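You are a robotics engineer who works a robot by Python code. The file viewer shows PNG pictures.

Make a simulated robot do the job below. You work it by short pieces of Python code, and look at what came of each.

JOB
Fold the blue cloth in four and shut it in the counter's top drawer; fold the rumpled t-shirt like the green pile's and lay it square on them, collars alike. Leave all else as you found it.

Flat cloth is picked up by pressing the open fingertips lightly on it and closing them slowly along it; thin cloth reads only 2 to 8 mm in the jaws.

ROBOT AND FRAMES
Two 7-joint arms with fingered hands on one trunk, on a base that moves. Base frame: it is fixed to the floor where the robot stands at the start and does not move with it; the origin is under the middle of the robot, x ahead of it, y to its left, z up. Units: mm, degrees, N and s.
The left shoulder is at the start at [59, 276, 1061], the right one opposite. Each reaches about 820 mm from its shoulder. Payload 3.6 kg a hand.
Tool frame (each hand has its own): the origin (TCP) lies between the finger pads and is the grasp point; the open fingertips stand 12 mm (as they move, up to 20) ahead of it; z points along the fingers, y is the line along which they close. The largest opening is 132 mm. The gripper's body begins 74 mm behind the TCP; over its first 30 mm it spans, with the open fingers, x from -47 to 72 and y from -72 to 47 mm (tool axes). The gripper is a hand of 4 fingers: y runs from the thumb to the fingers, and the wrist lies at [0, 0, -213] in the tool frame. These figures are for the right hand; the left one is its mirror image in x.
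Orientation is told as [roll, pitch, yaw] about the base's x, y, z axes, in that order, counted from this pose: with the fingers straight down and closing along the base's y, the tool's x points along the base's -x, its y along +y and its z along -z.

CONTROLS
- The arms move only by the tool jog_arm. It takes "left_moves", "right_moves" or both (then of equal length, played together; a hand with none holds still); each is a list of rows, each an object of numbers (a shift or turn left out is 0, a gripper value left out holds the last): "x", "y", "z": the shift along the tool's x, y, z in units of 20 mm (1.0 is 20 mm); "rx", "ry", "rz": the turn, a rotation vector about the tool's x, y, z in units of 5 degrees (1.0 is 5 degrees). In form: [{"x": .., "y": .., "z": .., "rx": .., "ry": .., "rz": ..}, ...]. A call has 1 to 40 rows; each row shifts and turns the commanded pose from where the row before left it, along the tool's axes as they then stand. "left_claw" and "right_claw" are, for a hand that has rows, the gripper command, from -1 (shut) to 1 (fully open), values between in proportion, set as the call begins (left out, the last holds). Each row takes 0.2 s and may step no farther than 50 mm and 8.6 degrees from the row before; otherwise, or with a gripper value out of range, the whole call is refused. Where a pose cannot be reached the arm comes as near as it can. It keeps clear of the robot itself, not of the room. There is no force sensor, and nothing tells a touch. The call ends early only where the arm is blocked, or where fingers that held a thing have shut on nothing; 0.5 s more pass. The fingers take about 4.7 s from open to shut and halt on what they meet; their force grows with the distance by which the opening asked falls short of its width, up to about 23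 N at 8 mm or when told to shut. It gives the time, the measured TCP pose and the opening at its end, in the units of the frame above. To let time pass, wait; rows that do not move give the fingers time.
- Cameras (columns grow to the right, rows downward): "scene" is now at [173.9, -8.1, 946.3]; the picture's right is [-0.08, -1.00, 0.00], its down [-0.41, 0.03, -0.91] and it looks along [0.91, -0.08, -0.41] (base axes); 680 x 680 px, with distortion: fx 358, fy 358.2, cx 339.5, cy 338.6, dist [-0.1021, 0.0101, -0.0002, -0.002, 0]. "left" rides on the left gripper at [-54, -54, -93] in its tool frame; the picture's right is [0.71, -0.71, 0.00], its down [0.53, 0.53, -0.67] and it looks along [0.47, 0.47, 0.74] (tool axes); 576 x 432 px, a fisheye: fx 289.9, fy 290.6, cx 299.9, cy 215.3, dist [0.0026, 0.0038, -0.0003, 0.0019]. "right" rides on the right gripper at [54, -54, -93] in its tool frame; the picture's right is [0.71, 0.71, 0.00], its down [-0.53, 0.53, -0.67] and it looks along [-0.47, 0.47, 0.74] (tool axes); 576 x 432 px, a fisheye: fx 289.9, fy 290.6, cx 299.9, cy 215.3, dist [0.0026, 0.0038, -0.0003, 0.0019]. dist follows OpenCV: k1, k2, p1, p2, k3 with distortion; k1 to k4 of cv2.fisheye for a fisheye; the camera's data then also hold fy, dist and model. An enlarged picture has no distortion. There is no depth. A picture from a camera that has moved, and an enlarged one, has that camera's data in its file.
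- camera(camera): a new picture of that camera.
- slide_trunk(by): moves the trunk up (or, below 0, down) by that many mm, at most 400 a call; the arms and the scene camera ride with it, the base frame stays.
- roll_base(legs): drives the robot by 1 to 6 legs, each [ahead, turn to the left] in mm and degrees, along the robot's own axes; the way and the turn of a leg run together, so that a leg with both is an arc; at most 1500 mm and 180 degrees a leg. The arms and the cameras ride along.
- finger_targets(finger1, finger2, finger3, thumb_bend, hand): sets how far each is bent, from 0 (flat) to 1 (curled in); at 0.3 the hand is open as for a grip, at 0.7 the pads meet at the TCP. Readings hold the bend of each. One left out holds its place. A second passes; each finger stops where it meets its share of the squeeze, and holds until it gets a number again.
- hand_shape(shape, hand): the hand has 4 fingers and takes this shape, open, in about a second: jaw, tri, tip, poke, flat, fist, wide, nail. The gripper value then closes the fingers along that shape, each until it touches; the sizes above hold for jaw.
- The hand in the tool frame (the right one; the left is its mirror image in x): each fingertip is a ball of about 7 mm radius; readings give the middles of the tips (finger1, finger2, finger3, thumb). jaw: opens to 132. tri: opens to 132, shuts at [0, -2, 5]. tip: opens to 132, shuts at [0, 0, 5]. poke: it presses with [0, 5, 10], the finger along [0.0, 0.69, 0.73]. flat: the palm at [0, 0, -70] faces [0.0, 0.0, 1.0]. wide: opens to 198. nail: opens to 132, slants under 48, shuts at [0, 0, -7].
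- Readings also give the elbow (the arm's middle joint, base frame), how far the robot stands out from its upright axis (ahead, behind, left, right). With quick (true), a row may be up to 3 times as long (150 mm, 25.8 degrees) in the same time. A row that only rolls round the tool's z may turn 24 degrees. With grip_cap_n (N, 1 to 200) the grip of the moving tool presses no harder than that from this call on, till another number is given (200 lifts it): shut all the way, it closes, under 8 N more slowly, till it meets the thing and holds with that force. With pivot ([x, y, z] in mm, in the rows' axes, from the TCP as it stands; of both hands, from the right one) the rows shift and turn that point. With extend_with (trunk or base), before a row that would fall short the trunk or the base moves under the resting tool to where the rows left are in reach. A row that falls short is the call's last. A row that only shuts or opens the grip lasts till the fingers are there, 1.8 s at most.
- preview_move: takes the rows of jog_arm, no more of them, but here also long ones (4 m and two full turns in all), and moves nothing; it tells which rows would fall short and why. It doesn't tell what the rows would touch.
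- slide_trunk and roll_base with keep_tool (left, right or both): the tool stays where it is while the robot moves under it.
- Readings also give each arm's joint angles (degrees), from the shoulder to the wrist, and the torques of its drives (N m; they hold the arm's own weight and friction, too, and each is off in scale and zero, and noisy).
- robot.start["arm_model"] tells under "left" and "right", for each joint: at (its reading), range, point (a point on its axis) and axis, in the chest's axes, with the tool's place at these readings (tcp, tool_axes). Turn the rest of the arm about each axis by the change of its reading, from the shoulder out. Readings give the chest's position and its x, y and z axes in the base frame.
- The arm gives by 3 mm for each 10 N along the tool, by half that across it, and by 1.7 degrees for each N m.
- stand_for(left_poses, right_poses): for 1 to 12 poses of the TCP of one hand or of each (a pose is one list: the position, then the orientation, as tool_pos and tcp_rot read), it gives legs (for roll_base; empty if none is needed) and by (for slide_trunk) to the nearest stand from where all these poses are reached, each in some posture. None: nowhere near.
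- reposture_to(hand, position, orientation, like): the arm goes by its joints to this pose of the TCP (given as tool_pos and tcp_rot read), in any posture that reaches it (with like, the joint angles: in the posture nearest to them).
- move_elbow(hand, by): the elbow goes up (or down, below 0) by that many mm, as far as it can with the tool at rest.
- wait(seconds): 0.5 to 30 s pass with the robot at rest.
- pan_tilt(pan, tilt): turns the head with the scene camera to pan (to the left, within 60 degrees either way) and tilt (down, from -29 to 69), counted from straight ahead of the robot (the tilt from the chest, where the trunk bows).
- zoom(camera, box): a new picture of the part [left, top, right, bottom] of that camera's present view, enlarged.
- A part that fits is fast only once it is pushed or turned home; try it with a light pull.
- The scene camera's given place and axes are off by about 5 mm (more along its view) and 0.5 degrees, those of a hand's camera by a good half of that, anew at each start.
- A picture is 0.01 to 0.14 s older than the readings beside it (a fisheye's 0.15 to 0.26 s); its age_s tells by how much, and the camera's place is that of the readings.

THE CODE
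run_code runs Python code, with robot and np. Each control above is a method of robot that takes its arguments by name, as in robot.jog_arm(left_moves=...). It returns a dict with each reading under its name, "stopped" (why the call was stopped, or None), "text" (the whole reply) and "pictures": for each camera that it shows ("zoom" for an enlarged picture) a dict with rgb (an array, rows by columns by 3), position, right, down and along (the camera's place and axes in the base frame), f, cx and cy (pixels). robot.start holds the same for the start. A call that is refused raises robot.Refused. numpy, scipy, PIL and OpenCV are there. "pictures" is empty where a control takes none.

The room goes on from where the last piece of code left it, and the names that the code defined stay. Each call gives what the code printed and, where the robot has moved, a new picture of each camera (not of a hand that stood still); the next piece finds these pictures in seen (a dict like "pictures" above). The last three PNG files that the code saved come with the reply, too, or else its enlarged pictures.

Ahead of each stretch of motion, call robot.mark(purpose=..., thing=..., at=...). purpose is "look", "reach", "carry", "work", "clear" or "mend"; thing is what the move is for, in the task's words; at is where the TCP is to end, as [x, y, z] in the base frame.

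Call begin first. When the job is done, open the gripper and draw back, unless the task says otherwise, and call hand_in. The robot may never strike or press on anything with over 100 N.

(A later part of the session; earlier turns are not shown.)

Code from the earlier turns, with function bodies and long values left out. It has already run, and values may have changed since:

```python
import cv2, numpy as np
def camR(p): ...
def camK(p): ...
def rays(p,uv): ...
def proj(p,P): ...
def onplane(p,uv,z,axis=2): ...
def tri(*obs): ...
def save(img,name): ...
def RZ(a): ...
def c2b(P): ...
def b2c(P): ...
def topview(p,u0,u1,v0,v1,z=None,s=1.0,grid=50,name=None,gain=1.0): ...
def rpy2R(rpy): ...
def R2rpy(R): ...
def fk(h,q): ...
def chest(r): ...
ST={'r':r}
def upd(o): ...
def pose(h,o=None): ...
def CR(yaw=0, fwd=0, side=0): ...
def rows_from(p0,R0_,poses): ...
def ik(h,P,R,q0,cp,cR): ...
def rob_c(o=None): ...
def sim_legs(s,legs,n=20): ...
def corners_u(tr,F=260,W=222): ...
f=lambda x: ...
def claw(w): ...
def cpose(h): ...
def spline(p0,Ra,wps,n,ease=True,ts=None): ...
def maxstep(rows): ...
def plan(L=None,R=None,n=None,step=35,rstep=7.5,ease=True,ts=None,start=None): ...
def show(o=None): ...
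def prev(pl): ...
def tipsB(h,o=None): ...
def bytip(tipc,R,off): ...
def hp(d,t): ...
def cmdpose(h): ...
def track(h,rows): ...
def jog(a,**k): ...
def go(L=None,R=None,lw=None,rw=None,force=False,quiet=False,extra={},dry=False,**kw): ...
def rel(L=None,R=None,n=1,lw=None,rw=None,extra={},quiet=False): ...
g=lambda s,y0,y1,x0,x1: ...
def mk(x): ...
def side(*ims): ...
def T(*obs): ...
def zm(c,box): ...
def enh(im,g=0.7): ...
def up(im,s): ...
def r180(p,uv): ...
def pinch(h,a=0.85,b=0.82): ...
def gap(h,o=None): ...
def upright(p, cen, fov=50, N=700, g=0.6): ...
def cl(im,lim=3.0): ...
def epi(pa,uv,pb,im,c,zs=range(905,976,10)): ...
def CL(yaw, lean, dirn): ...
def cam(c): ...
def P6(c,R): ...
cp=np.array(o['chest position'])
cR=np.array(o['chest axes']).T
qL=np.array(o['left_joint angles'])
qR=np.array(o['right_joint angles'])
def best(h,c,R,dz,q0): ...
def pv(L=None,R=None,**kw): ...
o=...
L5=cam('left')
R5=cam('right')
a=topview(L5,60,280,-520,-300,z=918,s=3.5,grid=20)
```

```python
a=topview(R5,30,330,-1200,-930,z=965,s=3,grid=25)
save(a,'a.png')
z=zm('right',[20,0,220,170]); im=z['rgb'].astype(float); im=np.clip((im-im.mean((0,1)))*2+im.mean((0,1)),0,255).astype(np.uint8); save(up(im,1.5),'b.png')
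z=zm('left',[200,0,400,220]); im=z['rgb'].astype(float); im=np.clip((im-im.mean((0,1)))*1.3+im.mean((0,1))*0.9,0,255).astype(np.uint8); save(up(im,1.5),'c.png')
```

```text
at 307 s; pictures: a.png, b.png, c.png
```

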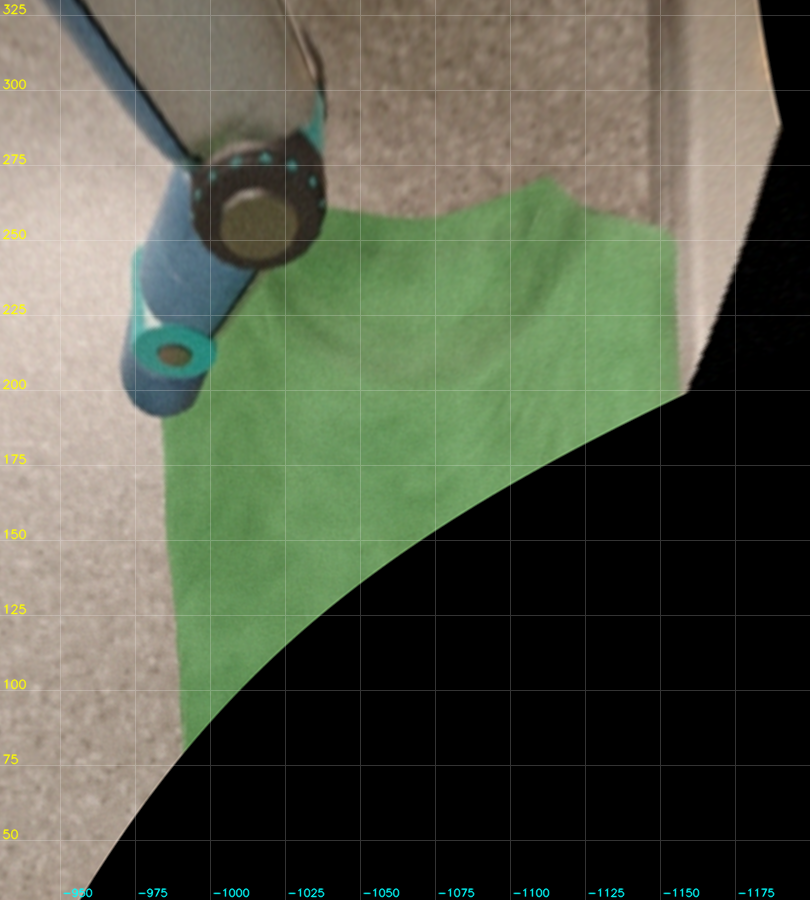

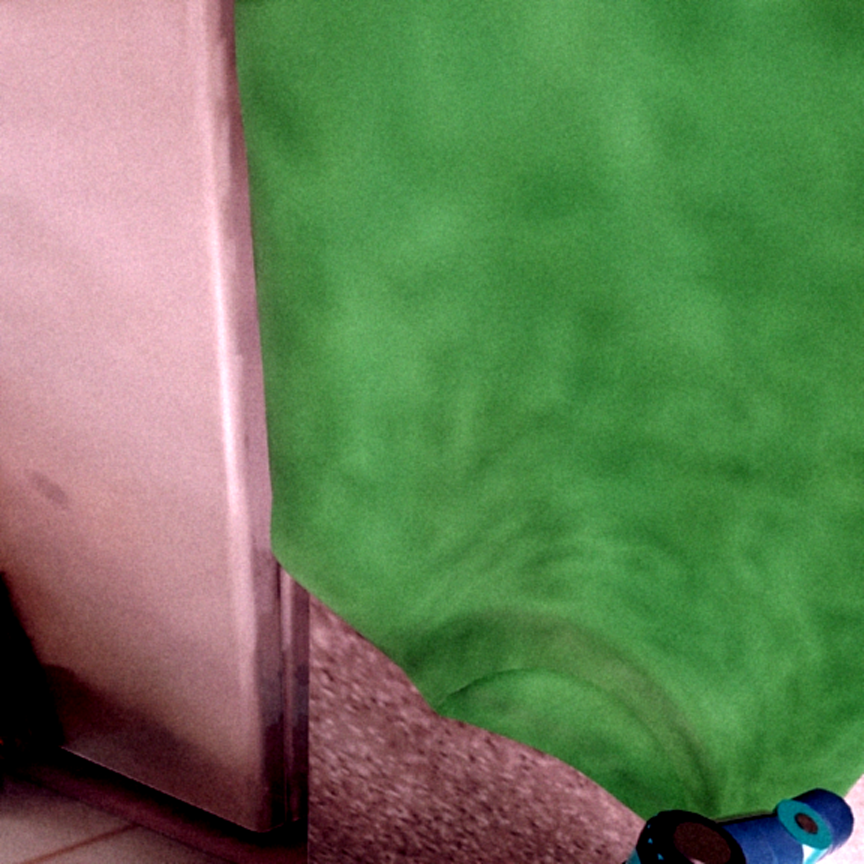

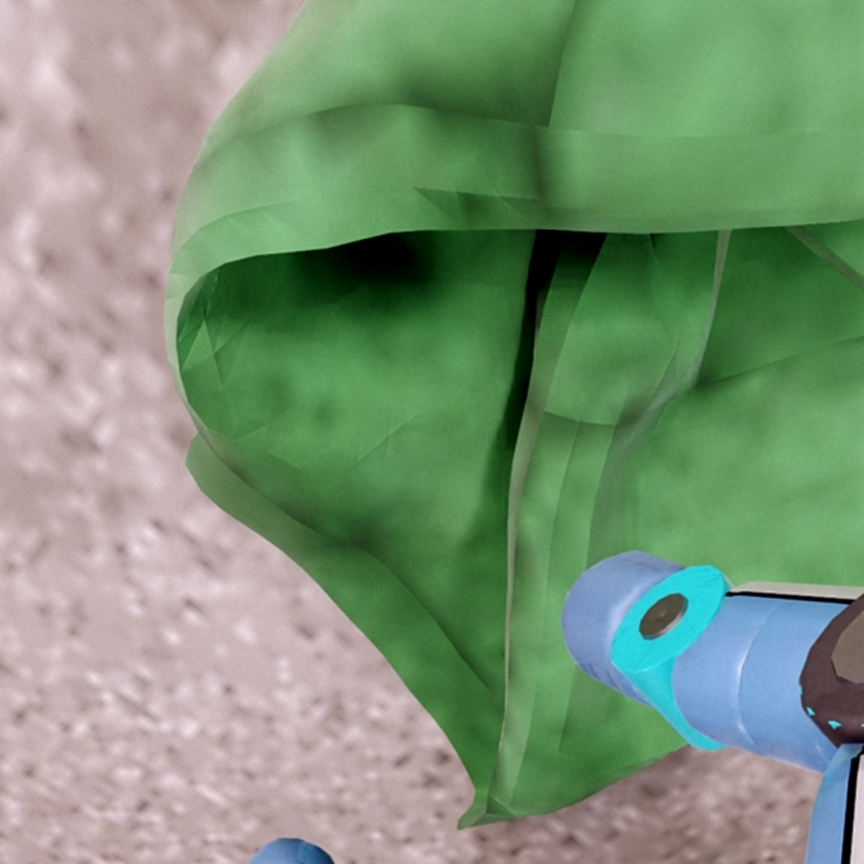

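```python
o=go(L=[((164,-383,950),CR(-3,0,-3)),((164,-383,924.5),CR(-4,0,-3))],lw=25,n=7)
zl=zm('left',[200,90,400,290]); save(up(zl['rgb'],1.4),'a.png')
```

```text
7 rows
left c [ 164.2 -383.   926. ] rpy [-2.7 -0.4 -4.2] tip w 26.5 q [64.1, 70.8, -72.1, 112.2, -94.6, 75.5, -39.7] 
    tips [[-92.9, 0.3, -6.9], [0.0, 18.8, 4.1], [95.7, -0.3, -9.3], [0.1, -19.0, 5.3]] bend [0.08, 0.64, 0.05, 0.62] tq [10.18, 4.57, 4.01, -0.48, 0.09, -0.22, -0.15]
right c [ 159.4 -960.1 1049.4] rpy [ 0.1  0.1 -0.1] tip w 59.4 q [73.4, 69.4, -59.7, 115.5, 95.8, -94.1, -27.8] 
    tips [[95.9, 0.1, -10.3], [0.2, 36.5, 5.1], [-95.5, 0.2, -9.9], [0.1, -36.4, 4.8]] bend [0.05, 0.52, 0.05, 0.52] tq [12.75, 4.63, 6.01, -0.43, 0.23, 0.25, -0.08]
stopped None clock 308.3 chest [-248.  -688.6 1204.2] robot [-249.1 -686.8    0.3]
at 308 s; pictures: scene, left, a.png
```

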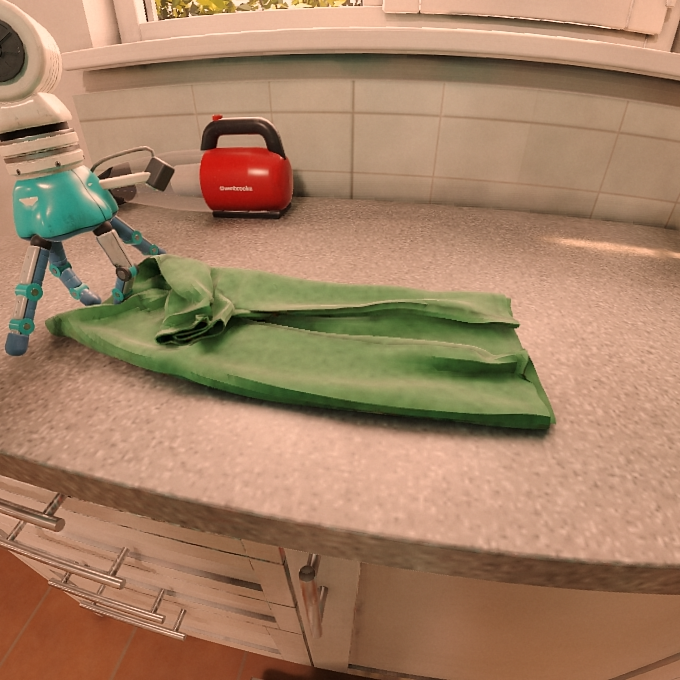

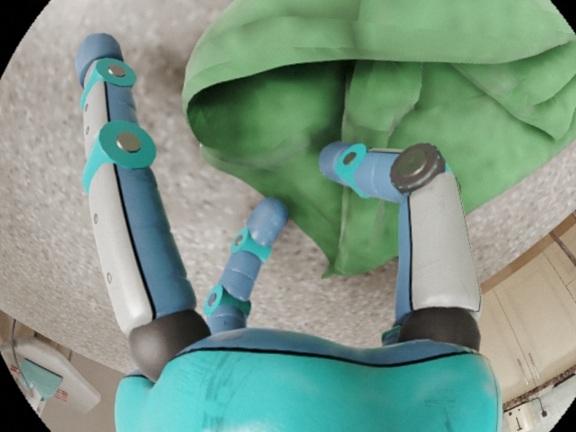

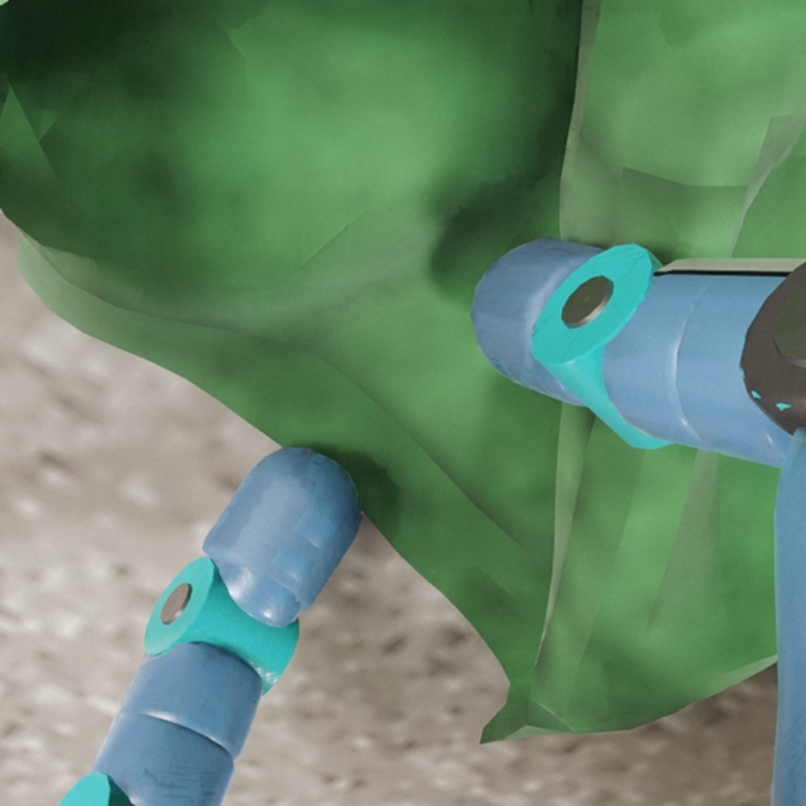

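```python
rel(L=[0,0,0],n=5,lw=6,quiet=True)
pinch('left'); print(gap('left')); show()
zl=zm('left',[200,90,400,290]); save(up(zl['rgb'],1.4),'a.png')
```

```text
(9.4, [0.1, 2.6, 0.8])
left c [ 163.7 -383.3  924.3] rpy [-2.8 -0.2 -4.2] fingers w 83.3 q [64.0, 70.7, -72.2, 112.1, -94.7, 75.4, -39.6] 
    tips [[-98.1, 0.8, -10.9], [0.0, 7.1, 2.0], [100.4, -0.5, -12.6], [0.2, -2.0, -0.5]] bend [0.03, 0.71, 0.0, 0.71] tq [11.08, 5.62, 5.19, -0.21, 0.01, -0.16, -0.1]
right c [ 159.8 -960.  1049.3] rpy [ 0.1  0.2 -0.1] tip w 59.4 q [73.4, 69.5, -59.7, 115.5, 95.8, -94.2, -27.8] 
    tips [[95.9, 0.1, -10.3], [0.2, 36.5, 5.1], [-95.5, 0.2, -9.9], [0.1, -36.4, 4.8]] bend [0.05, 0.52, 0.05, 0.52] tq [12.6, 4.51, 6.12, -0.3, 0.28, 0.24, -0.13]
stopped None clock 311.9 chest [-247.5 -688.3 1204.2] robot [-249.1 -686.8    0.3]
at 312 s; pictures: scene, left, a.png
```

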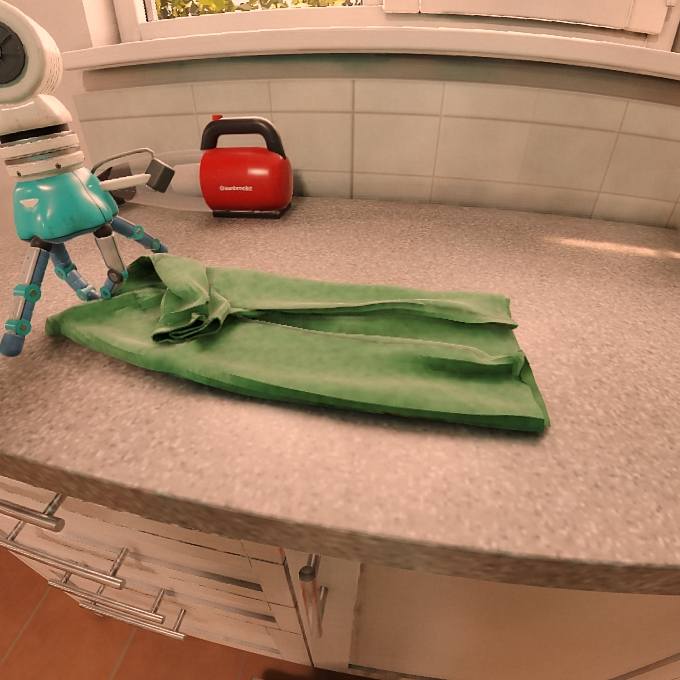

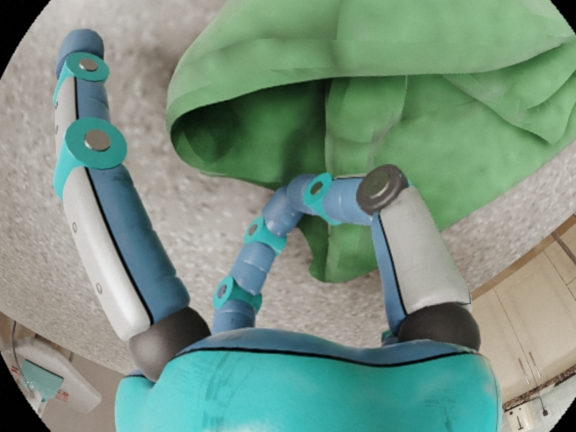

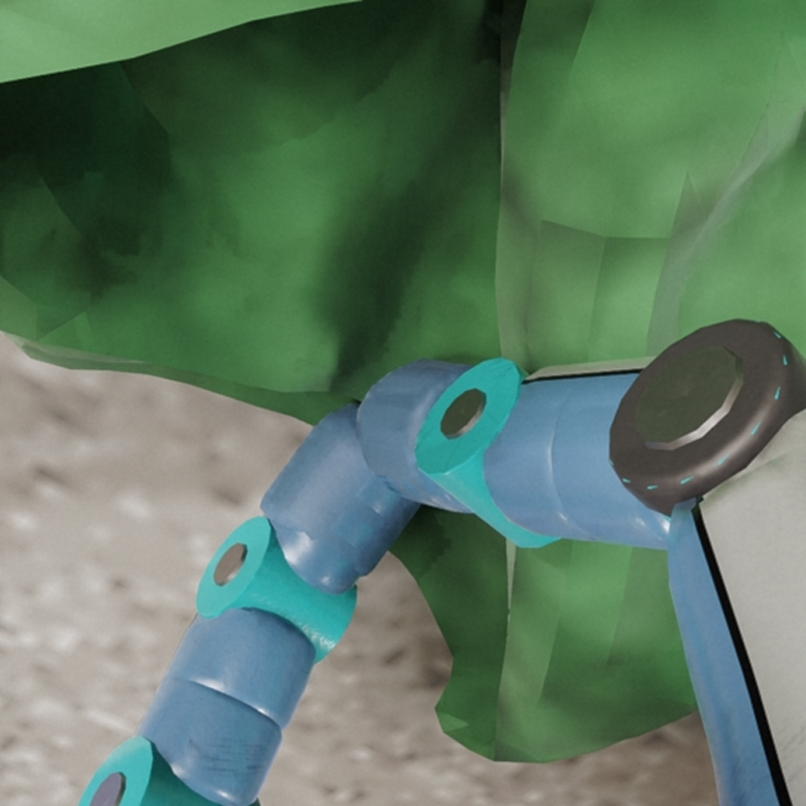

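```python
robot.mark(purpose='work',thing='t-shirt: fold the collar half over onto the hem',at=c2b([156,-760,958]).round().tolist())
o=go(L=[((163,-390,955),CR(-3,0,-3))],n=4)
print(gap('left'))
zl=zm('left',[200,90,400,290]); save(up(zl['rgb'],1.4),'a.png')
```

```text
4 rows
left c [ 163.1 -390.4  954.8] rpy [-2.7 -0.2 -3.4] fingers w 83.3 q [66.8, 71.6, -70.3, 113.8, -91.7, 78.6, -37.5] 
    tips [[-98.1, 0.8, -10.9], [0.0, 7.1, 2.0], [100.0, -0.3, -13.6], [0.2, -2.0, -0.5]] bend [0.03, 0.71, 0.0, 0.71] tq [11.69, 6.2, 5.35, -0.62, 0.12, -0.16, -0.13]
right c [ 159.9 -960.1 1049.2] rpy [ 0.1  0.2 -0.1] tip w 59.4 q [73.4, 69.5, -59.7, 115.5, 95.8, -94.2, -27.8] 
    tips [[95.9, 0.1, -10.3], [0.2, 36.5, 5.1], [-95.5, 0.2, -9.9], [0.1, -36.4, 4.8]] bend [0.05, 0.52, 0.05, 0.52] tq [12.86, 4.4, 5.97, -1.02, 0.26, 0.26, -0.1]
stopped None clock 313.1 chest [-247.5 -688.4 1204.2] robot [-249.1 -686.8    0.3]
(9.4, [0.1, 2.6, 0.8])
at 313 s; pictures: scene, left, a.png
```

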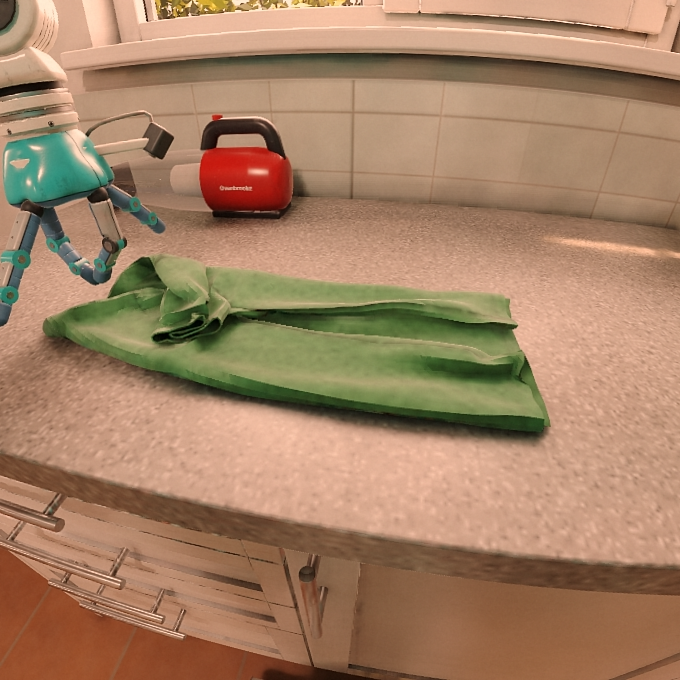

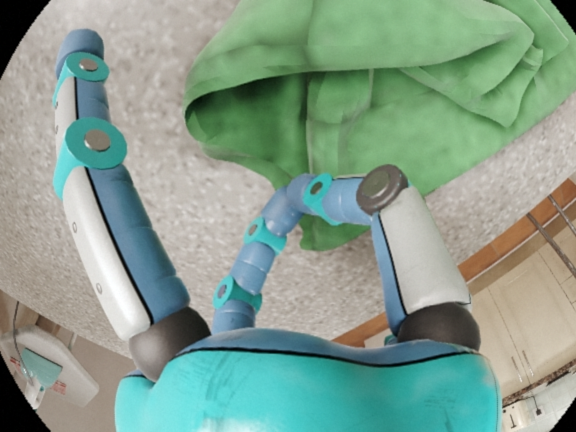

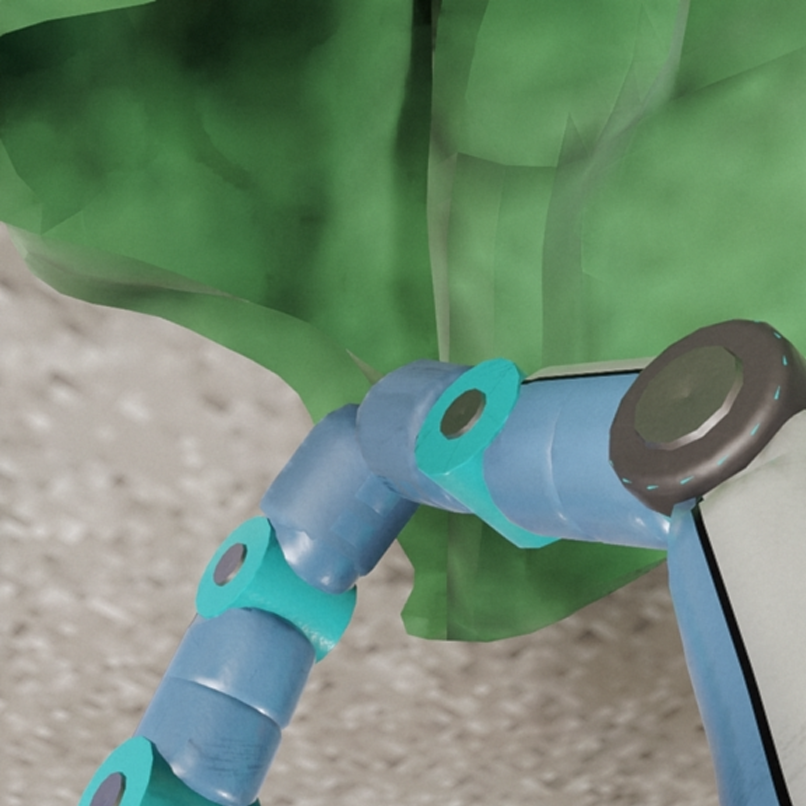

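```python
L6=seen['left']
a=topview(L6,60,280,-520,-300,z=918,s=3.5,grid=20); 
zs=zm('scene',[30,220,190,380]); save(side(a,up(enh(zs['rgb'],0.6),1.13)),'a.png')
```

```text
at 313 s; pictures: a.png
```

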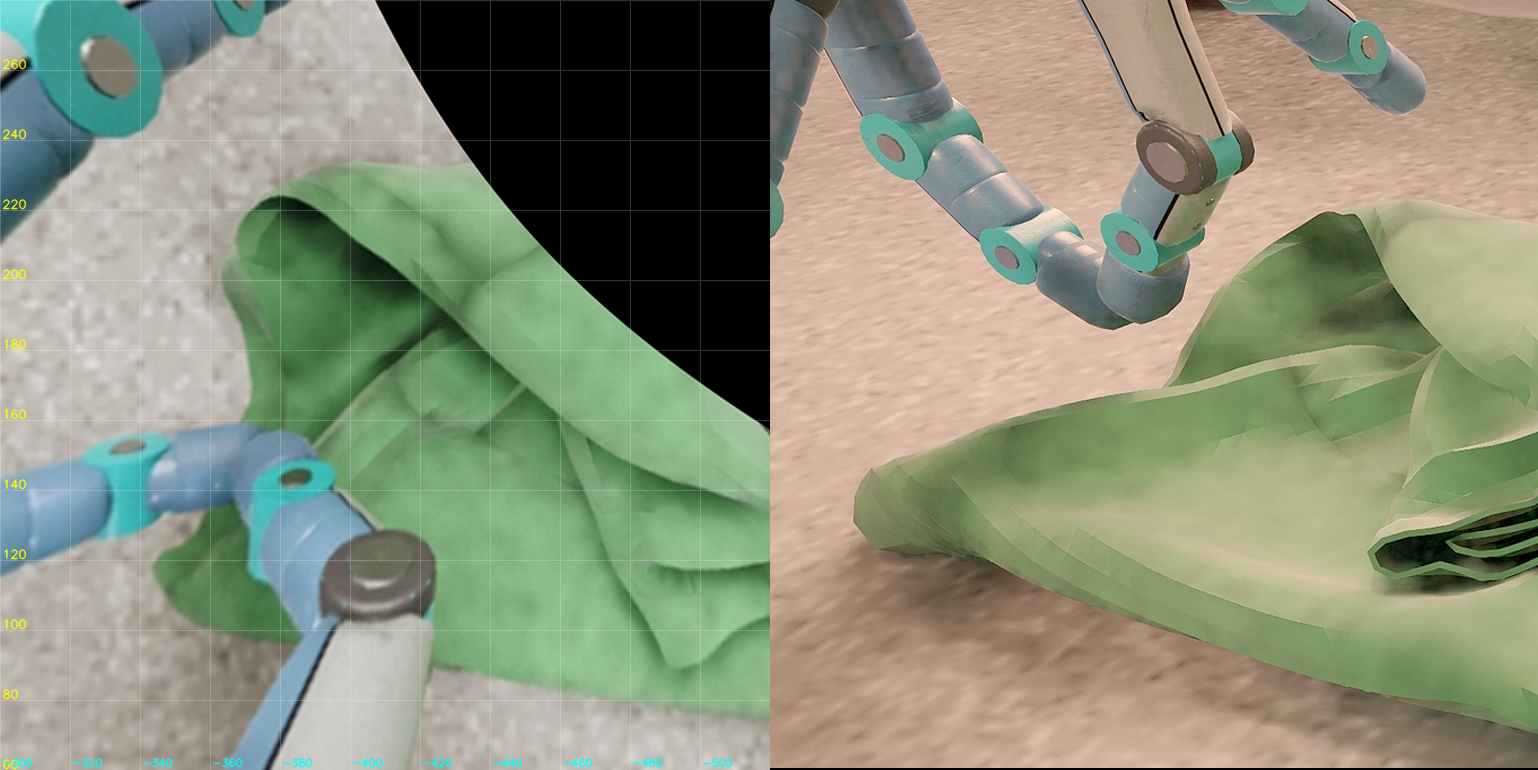

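```python
robot.mark(purpose='mend',thing='t-shirt: pinch the collar anew, deeper',at=c2b([158,-393,927]).round().tolist())
o=go(L=[((160,-392,950),CR(-6,0,-5)),((158,-393,942),CR(-8,0,-7)),((158,-393,927),CL(-8,7,-98))],lw=42,n=10)
zl=zm('left',[200,90,400,290]); save(up(zl['rgb'],1.4),'a.png')
```

```text
10 rows
left c [ 158.8 -393.   928.1] rpy [-6.8 -0.1 -8.3] tip w 42.3 q [62.6, 71.4, -70.3, 112.5, -91.5, 73.7, -45.2] 
    tips [[-97.5, -0.1, -10.0], [0.0, 25.9, 3.7], [96.8, -0.1, -10.3], [-0.2, -28.1, 4.8]] bend [0.05, 0.59, 0.04, 0.57] tq [9.75, 4.7, 4.57, -0.26, 0.04, -0.32, -0.05]
right c [ 159.6 -960.1 1049.3] rpy [ 0.1  0.1 -0.1] tip w 59.4 q [73.4, 69.5, -59.7, 115.5, 95.8, -94.1, -27.8] 
    tips [[95.9, 0.1, -10.3], [0.2, 36.5, 5.1], [-95.5, 0.2, -9.9], [0.1, -36.4, 4.8]] bend [0.05, 0.52, 0.05, 0.52] tq [12.92, 4.41, 6.04, -0.88, 0.29, 0.2, -0.13]
stopped None clock 315.6 chest [-247.8 -688.5 1204.2] robot [-249.1 -686.8    0.3]
at 316 s; pictures: scene, left, a.png
```

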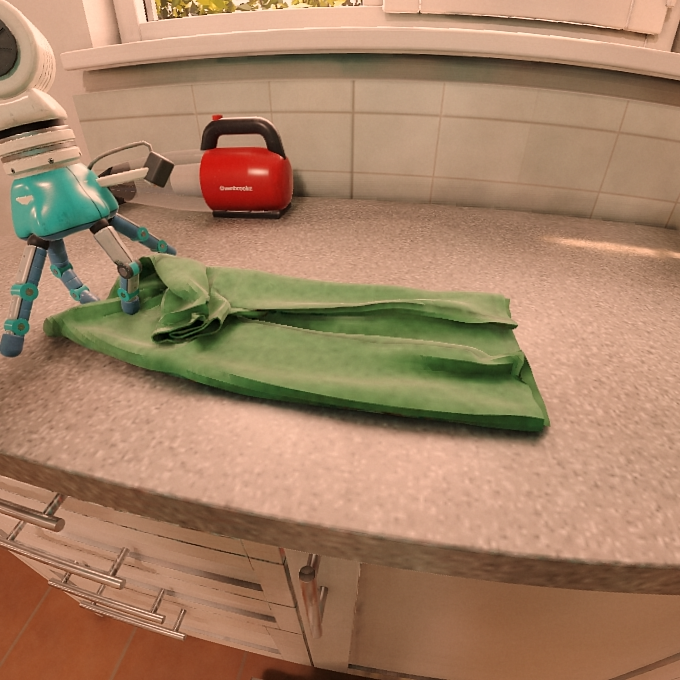

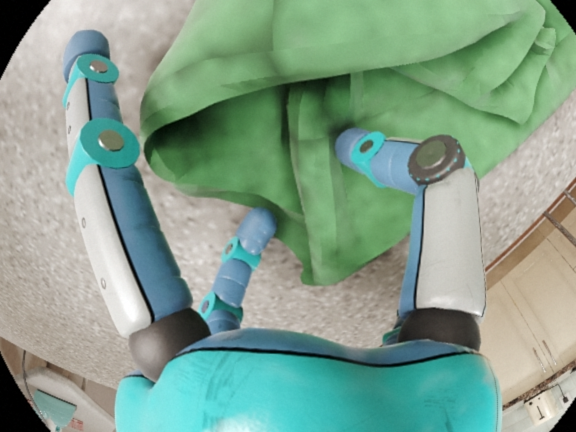

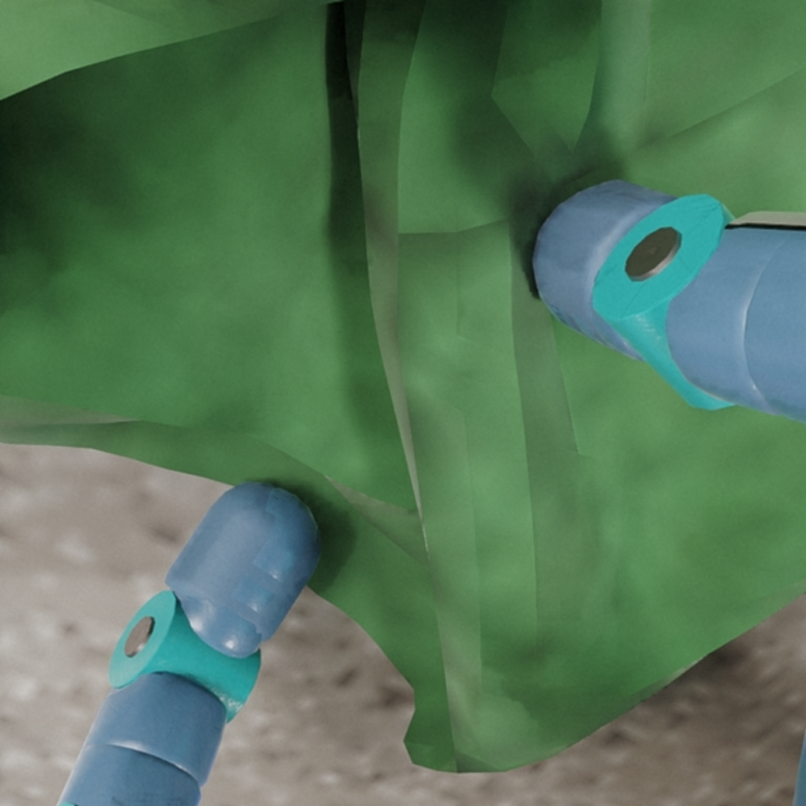

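```python
o=go(L=[((158,-393,926.5),CL(-8,14,-98))],lw=10,n=7,quiet=True)
print(gap('left'))
pinch('left'); print(gap('left')); show()
zl=zm('left',[200,90,400,290]); 
zs=zm('scene',[30,220,190,380]); save(side(up(zl['rgb'],1.3),up(enh(zs['rgb'],0.6),1.1)),'a.png')
```

```text
(12.7, [0.2, -0.8, 2.4])
(12.9, [-0.0, 1.7, 3.1])
left c [ 157.8 -393.6  926.2] rpy [-13.6   0.1  -8. ] fingers w 86.4 q [59.4, 73.4, -68.1, 110.6, -85.7, 69.2, -51.2] 
    tips [[-100.3, -0.4, -13.1], [0.1, 8.2, 3.4], [95.1, -0.2, -8.1], [-0.2, -4.7, 2.8]] bend [0.0, 0.7, 0.06, 0.68] tq [10.43, 6.56, 5.61, -0.51, 0.01, -0.18, -0.09]
right c [ 159.8 -960.  1049.3] rpy [ 0.1  0.1 -0.1] tip w 59.4 q [73.4, 69.5, -59.7, 115.5, 95.8, -94.2, -27.8] 
    tips [[95.9, 0.1, -10.3], [0.2, 36.5, 5.1], [-95.5, 0.2, -9.9], [0.1, -36.4, 4.8]] bend [0.05, 0.52, 0.05, 0.52] tq [12.95, 4.44, 6.18, -0.67, 0.3, 0.23, -0.14]
stopped None clock 318.8 chest [-247.6 -688.4 1204.2] robot [-249.1 -686.8    0.3]
at 319 s; pictures: scene, left, a.png
```

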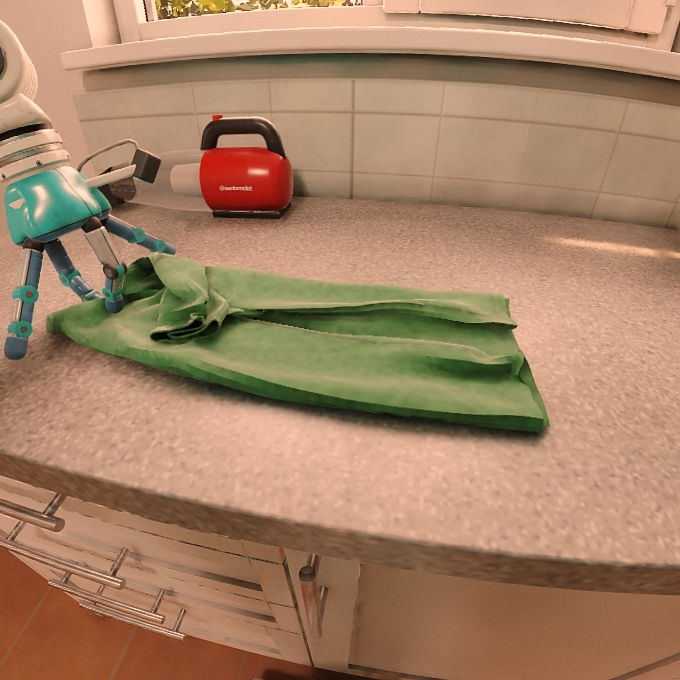

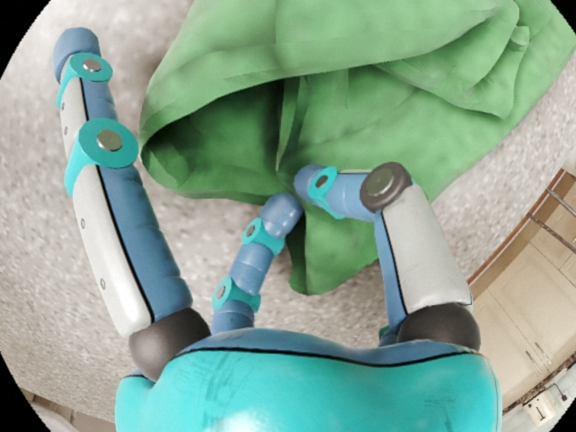

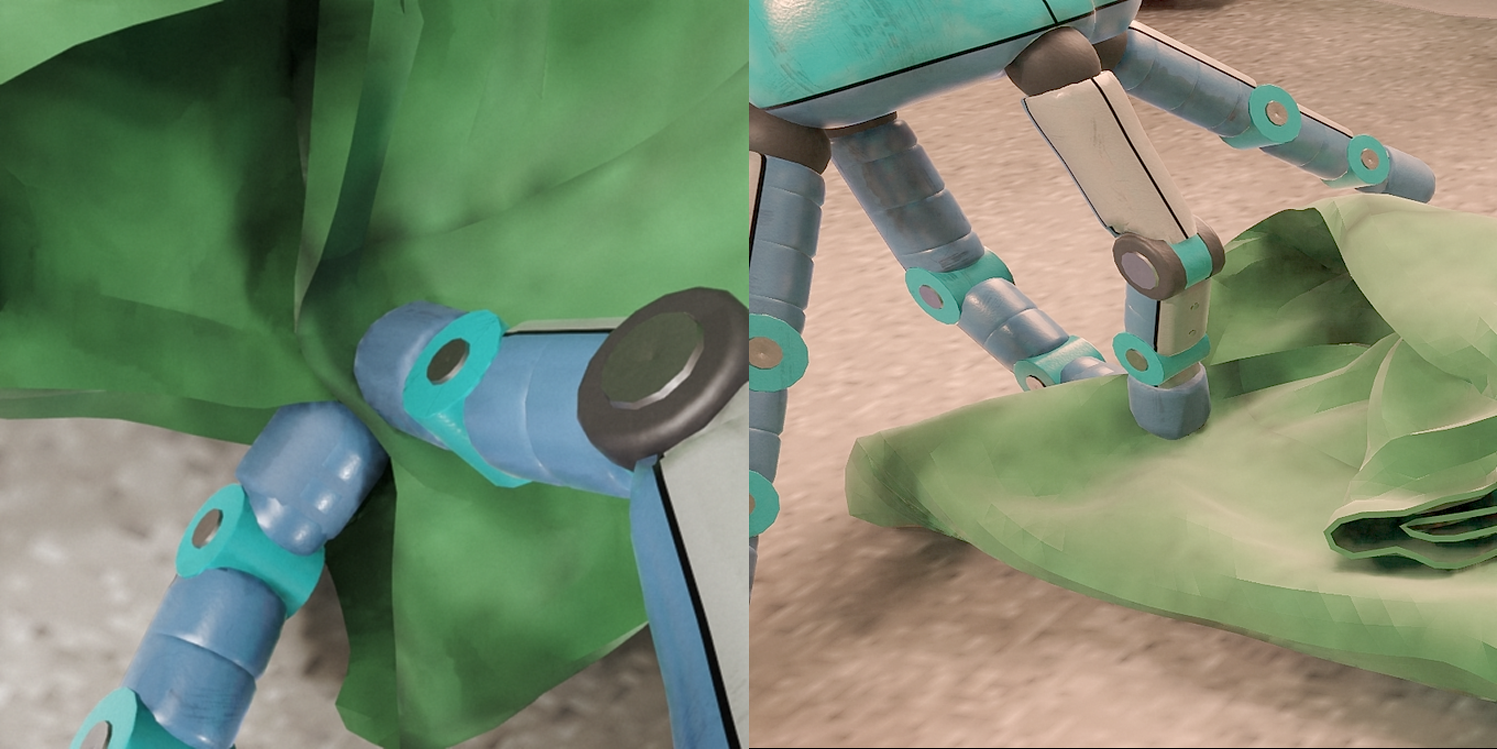

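```python
robot.mark(purpose='work',thing='t-shirt: fold the collar half over onto the hem',at=c2b([156,-755,958]).round().tolist())
o=go(L=[((158,-402,968),CL(-8,14,-98))],n=5)
print(gap('left'))
zl=zm('left',[140,40,440,340]); 
zs=zm('scene',[20,170,240,390]); save(side(up(zl['rgb'],1.3),up(enh(zs['rgb'],0.6),1.1)),'a.png')
```

```text
5 rows
left c [ 157.8 -402.2  967.6] rpy [-13.6   0.1  -8. ] fingers w 86.6 q [63.2, 74.7, -65.6, 112.7, -82.2, 73.4, -48.9] 
    tips [[-100.3, -0.4, -13.1], [0.5, 9.4, 2.0], [97.8, 0.3, -11.6], [-0.2, -3.7, 3.0]] bend [0.0, 0.7, 0.0, 0.68] tq [11.04, 6.37, 5.89, -0.23, 0.15, -0.28, -0.15]
right c [ 159.9 -960.  1049.3] rpy [ 0.1  0.2 -0.1] tip w 59.4 q [73.4, 69.5, -59.7, 115.5, 95.8, -94.2, -27.8] 
    tips [[95.9, 0.1, -10.3], [0.2, 36.5, 5.1], [-95.5, 0.2, -9.9], [0.1, -36.4, 4.8]] bend [0.05, 0.52, 0.05, 0.52] tq [13.01, 4.59, 5.49, -0.85, 0.26, 0.29, -0.18]
stopped None clock 320.2 chest [-247.5 -688.4 1204.2] robot [-249.1 -686.8    0.3]
(13.2, [0.2, 2.8, 2.5])
at 320 s; pictures: scene, left, a.png
```

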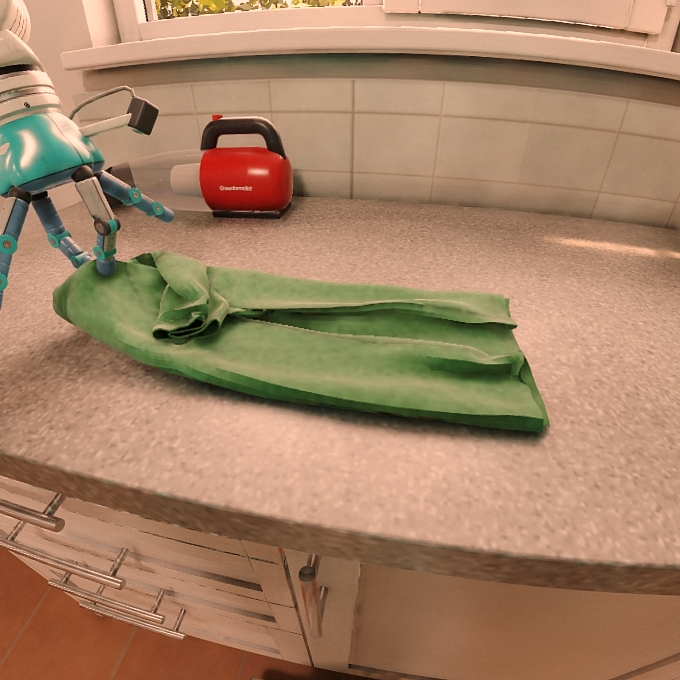

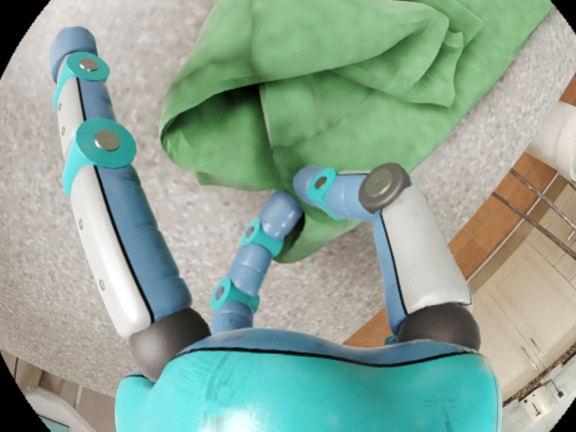

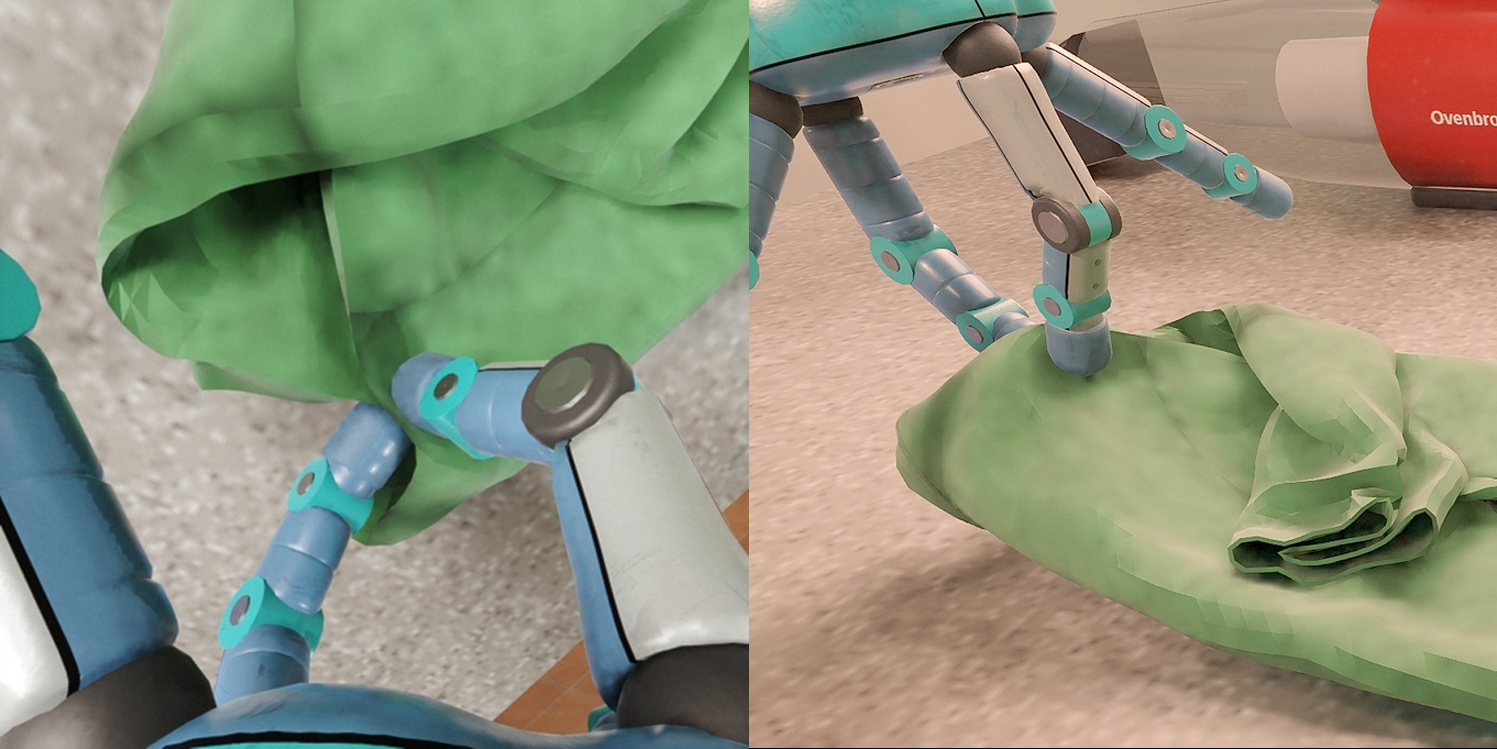

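```python
L7=seen['left']
for z in (915,925,935,945):
    print(z,[b2c(onplane(L7,np.array([p],float),z)).round() for p in [(199,181),(240,188),(275,191)]])
zl=zm('left',[170,120,330,280]); im=zl['rgb'].astype(float); im=np.clip((im-im.mean((0,1)))*1.3+im.mean((0,1)),0,255).astype(np.uint8)
zr=zm('right',[430,250,550,370])
save(side(up(im,1.5),up(zr['rgb'],1.5)),'a.png')
```

```text
915 [array([[ 193., -365.,  915.]]), array([[ 169., -373.,  915.]]), array([[ 150., -382.,  915.]])]
925 [array([[ 194., -370.,  925.]]), array([[ 172., -378.,  925.]]), array([[ 154., -386.,  925.]])]
935 [array([[ 194., -375.,  935.]]), array([[ 174., -382.,  935.]]), array([[ 157., -390.,  935.]])]
945 [array([[ 195., -380.,  945.]]), array([[ 177., -386.,  945.]]), array([[ 161., -394.,  945.]])]
at 320 s; pictures: a.png
```

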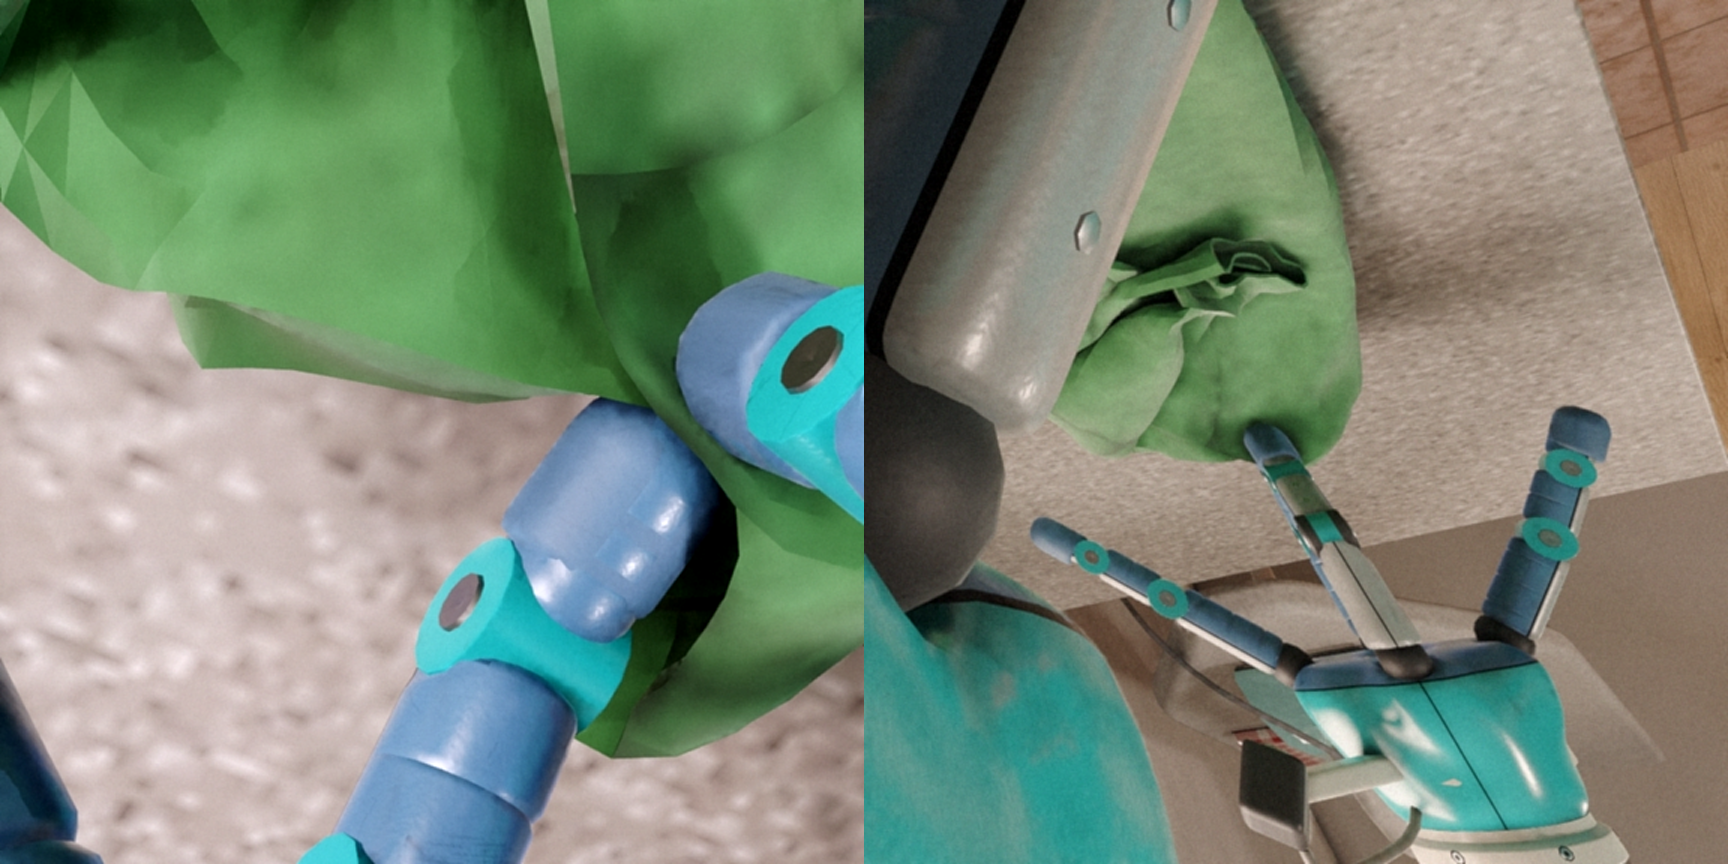

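```python
o=go(L=[((160,-422,1003),CL(-8,10,-98))],n=5,quiet=True)
print(gap('left'))
zl=zm('left',[140,60,400,320]); 
zs=zm('scene',[20,150,260,390]); save(side(up(zl['rgb'],1.5),up(enh(zs['rgb'],0.6),1.27)),'a.png')
```

```text
(13.2, [0.2, 2.8, 2.5])
at 322 s; pictures: scene, left, a.png
```

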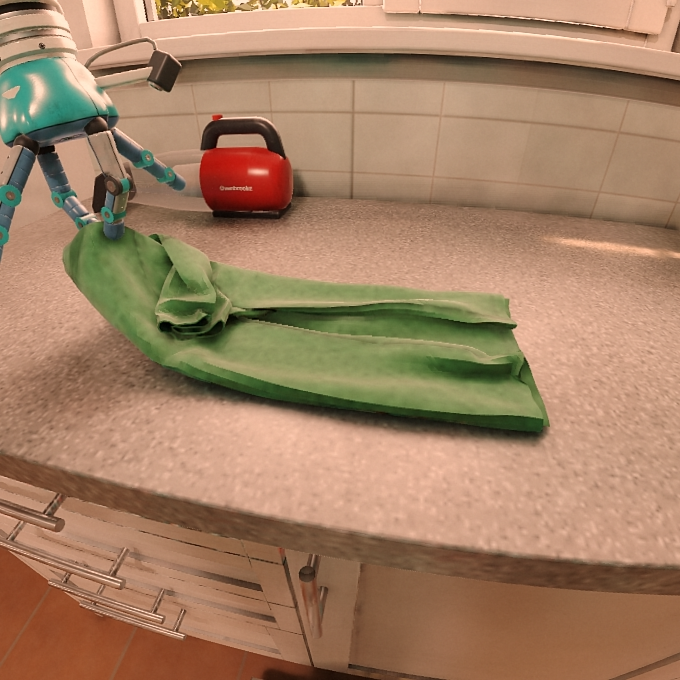

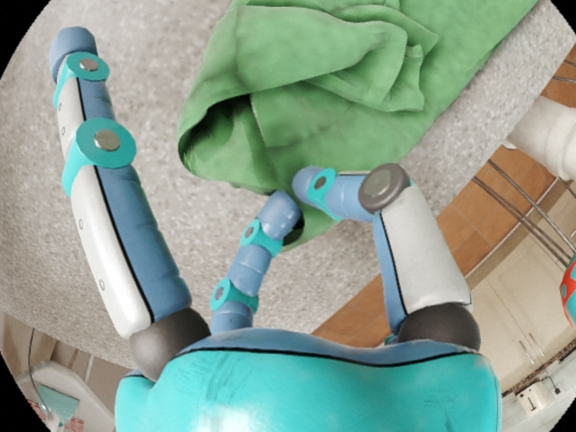

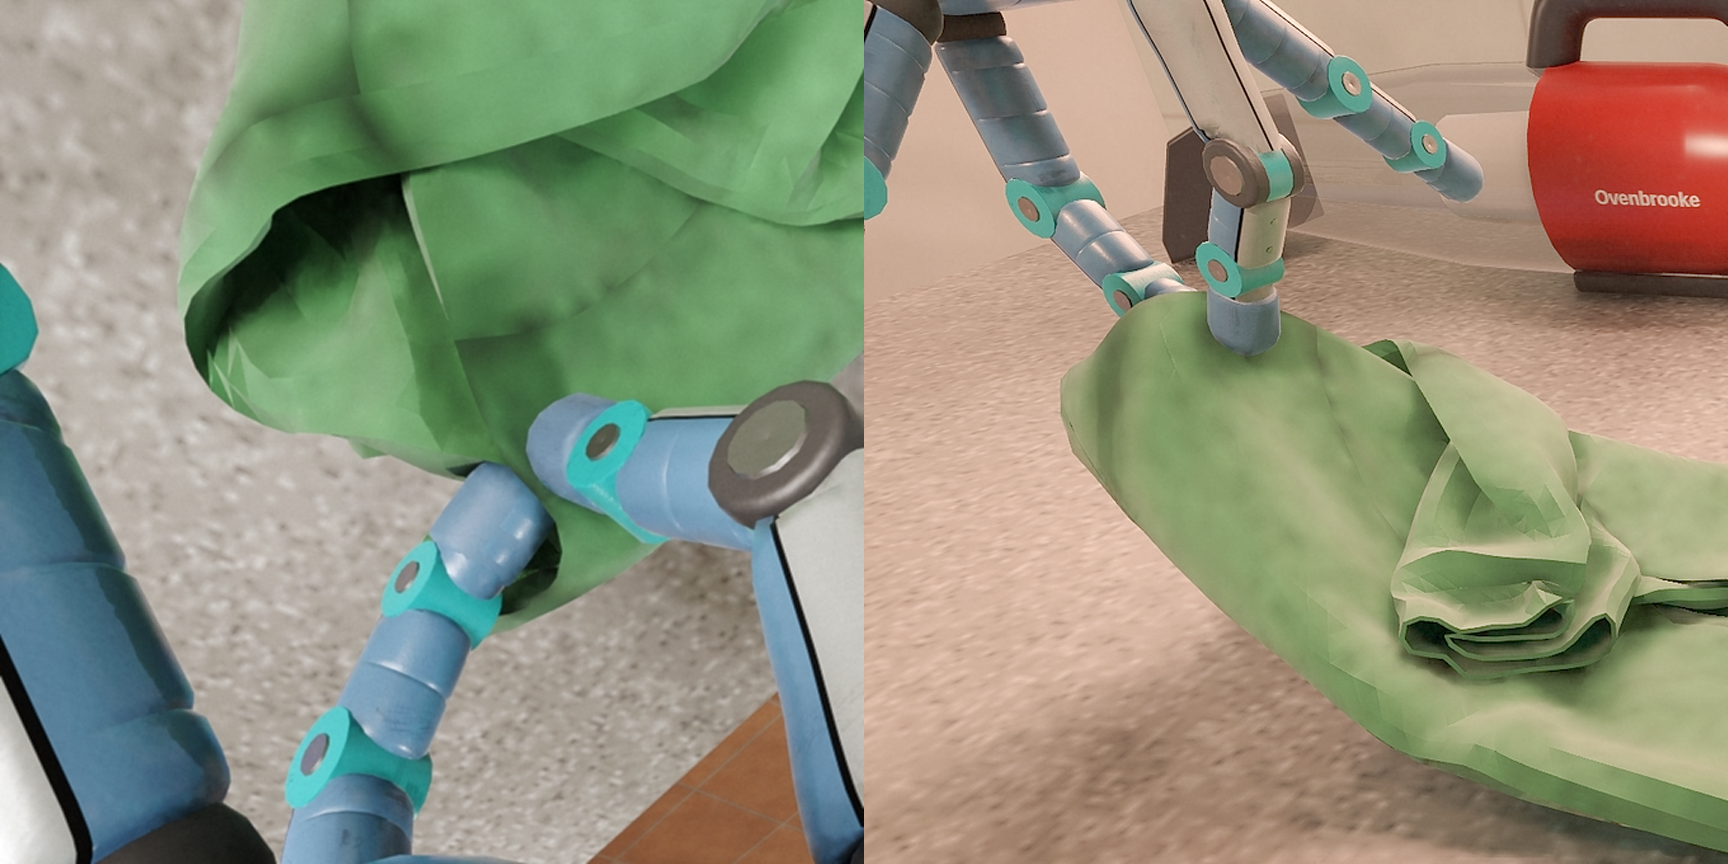

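```python
o=go(L=[((159,-470,1046),CR(-6,0,-6)),((158,-540,1073),CR(-4,0,0)),((157,-610,1073),CR(-2,0,5)),((156,-665,1048),CR(0,0,8))],n=13)
print(gap('left'))
```

```text
13 rows
left c [ 155.6 -665.6 1046.8] rpy [ 8.1 -0.3 -0.1] fingers w 86.6 q [96.5, 24.8, -75.5, 91.3, -83.5, 96.0, -4.7] 
    tips [[-100.3, -0.4, -13.1], [-0.3, 10.1, 2.1], [97.8, 0.3, -11.6], [-0.1, -2.9, 1.9]] bend [0.0, 0.7, 0.0, 0.68] tq [13.98, 4.13, 5.96, -1.42, -0.02, -0.11, -0.13]
right c [ 160.  -959.9 1049.3] rpy [ 0.1  0.2 -0.1] tip w 59.4 q [73.5, 69.5, -59.7, 115.5, 96.0, -94.2, -27.8] 
    tips [[95.9, 0.1, -10.3], [0.2, 36.5, 5.1], [-95.5, 0.2, -9.9], [0.1, -36.4, 4.8]] bend [0.05, 0.52, 0.05, 0.52] tq [12.92, 4.35, 5.78, -0.85, 0.29, 0.25, -0.11]
stopped None clock 324.7 chest [-247.1 -688.2 1203. ] robot [-249.1 -686.8    0.3]
(13.0, [-0.2, 3.6, 2.0])
at 325 s; pictures: scene, left
```

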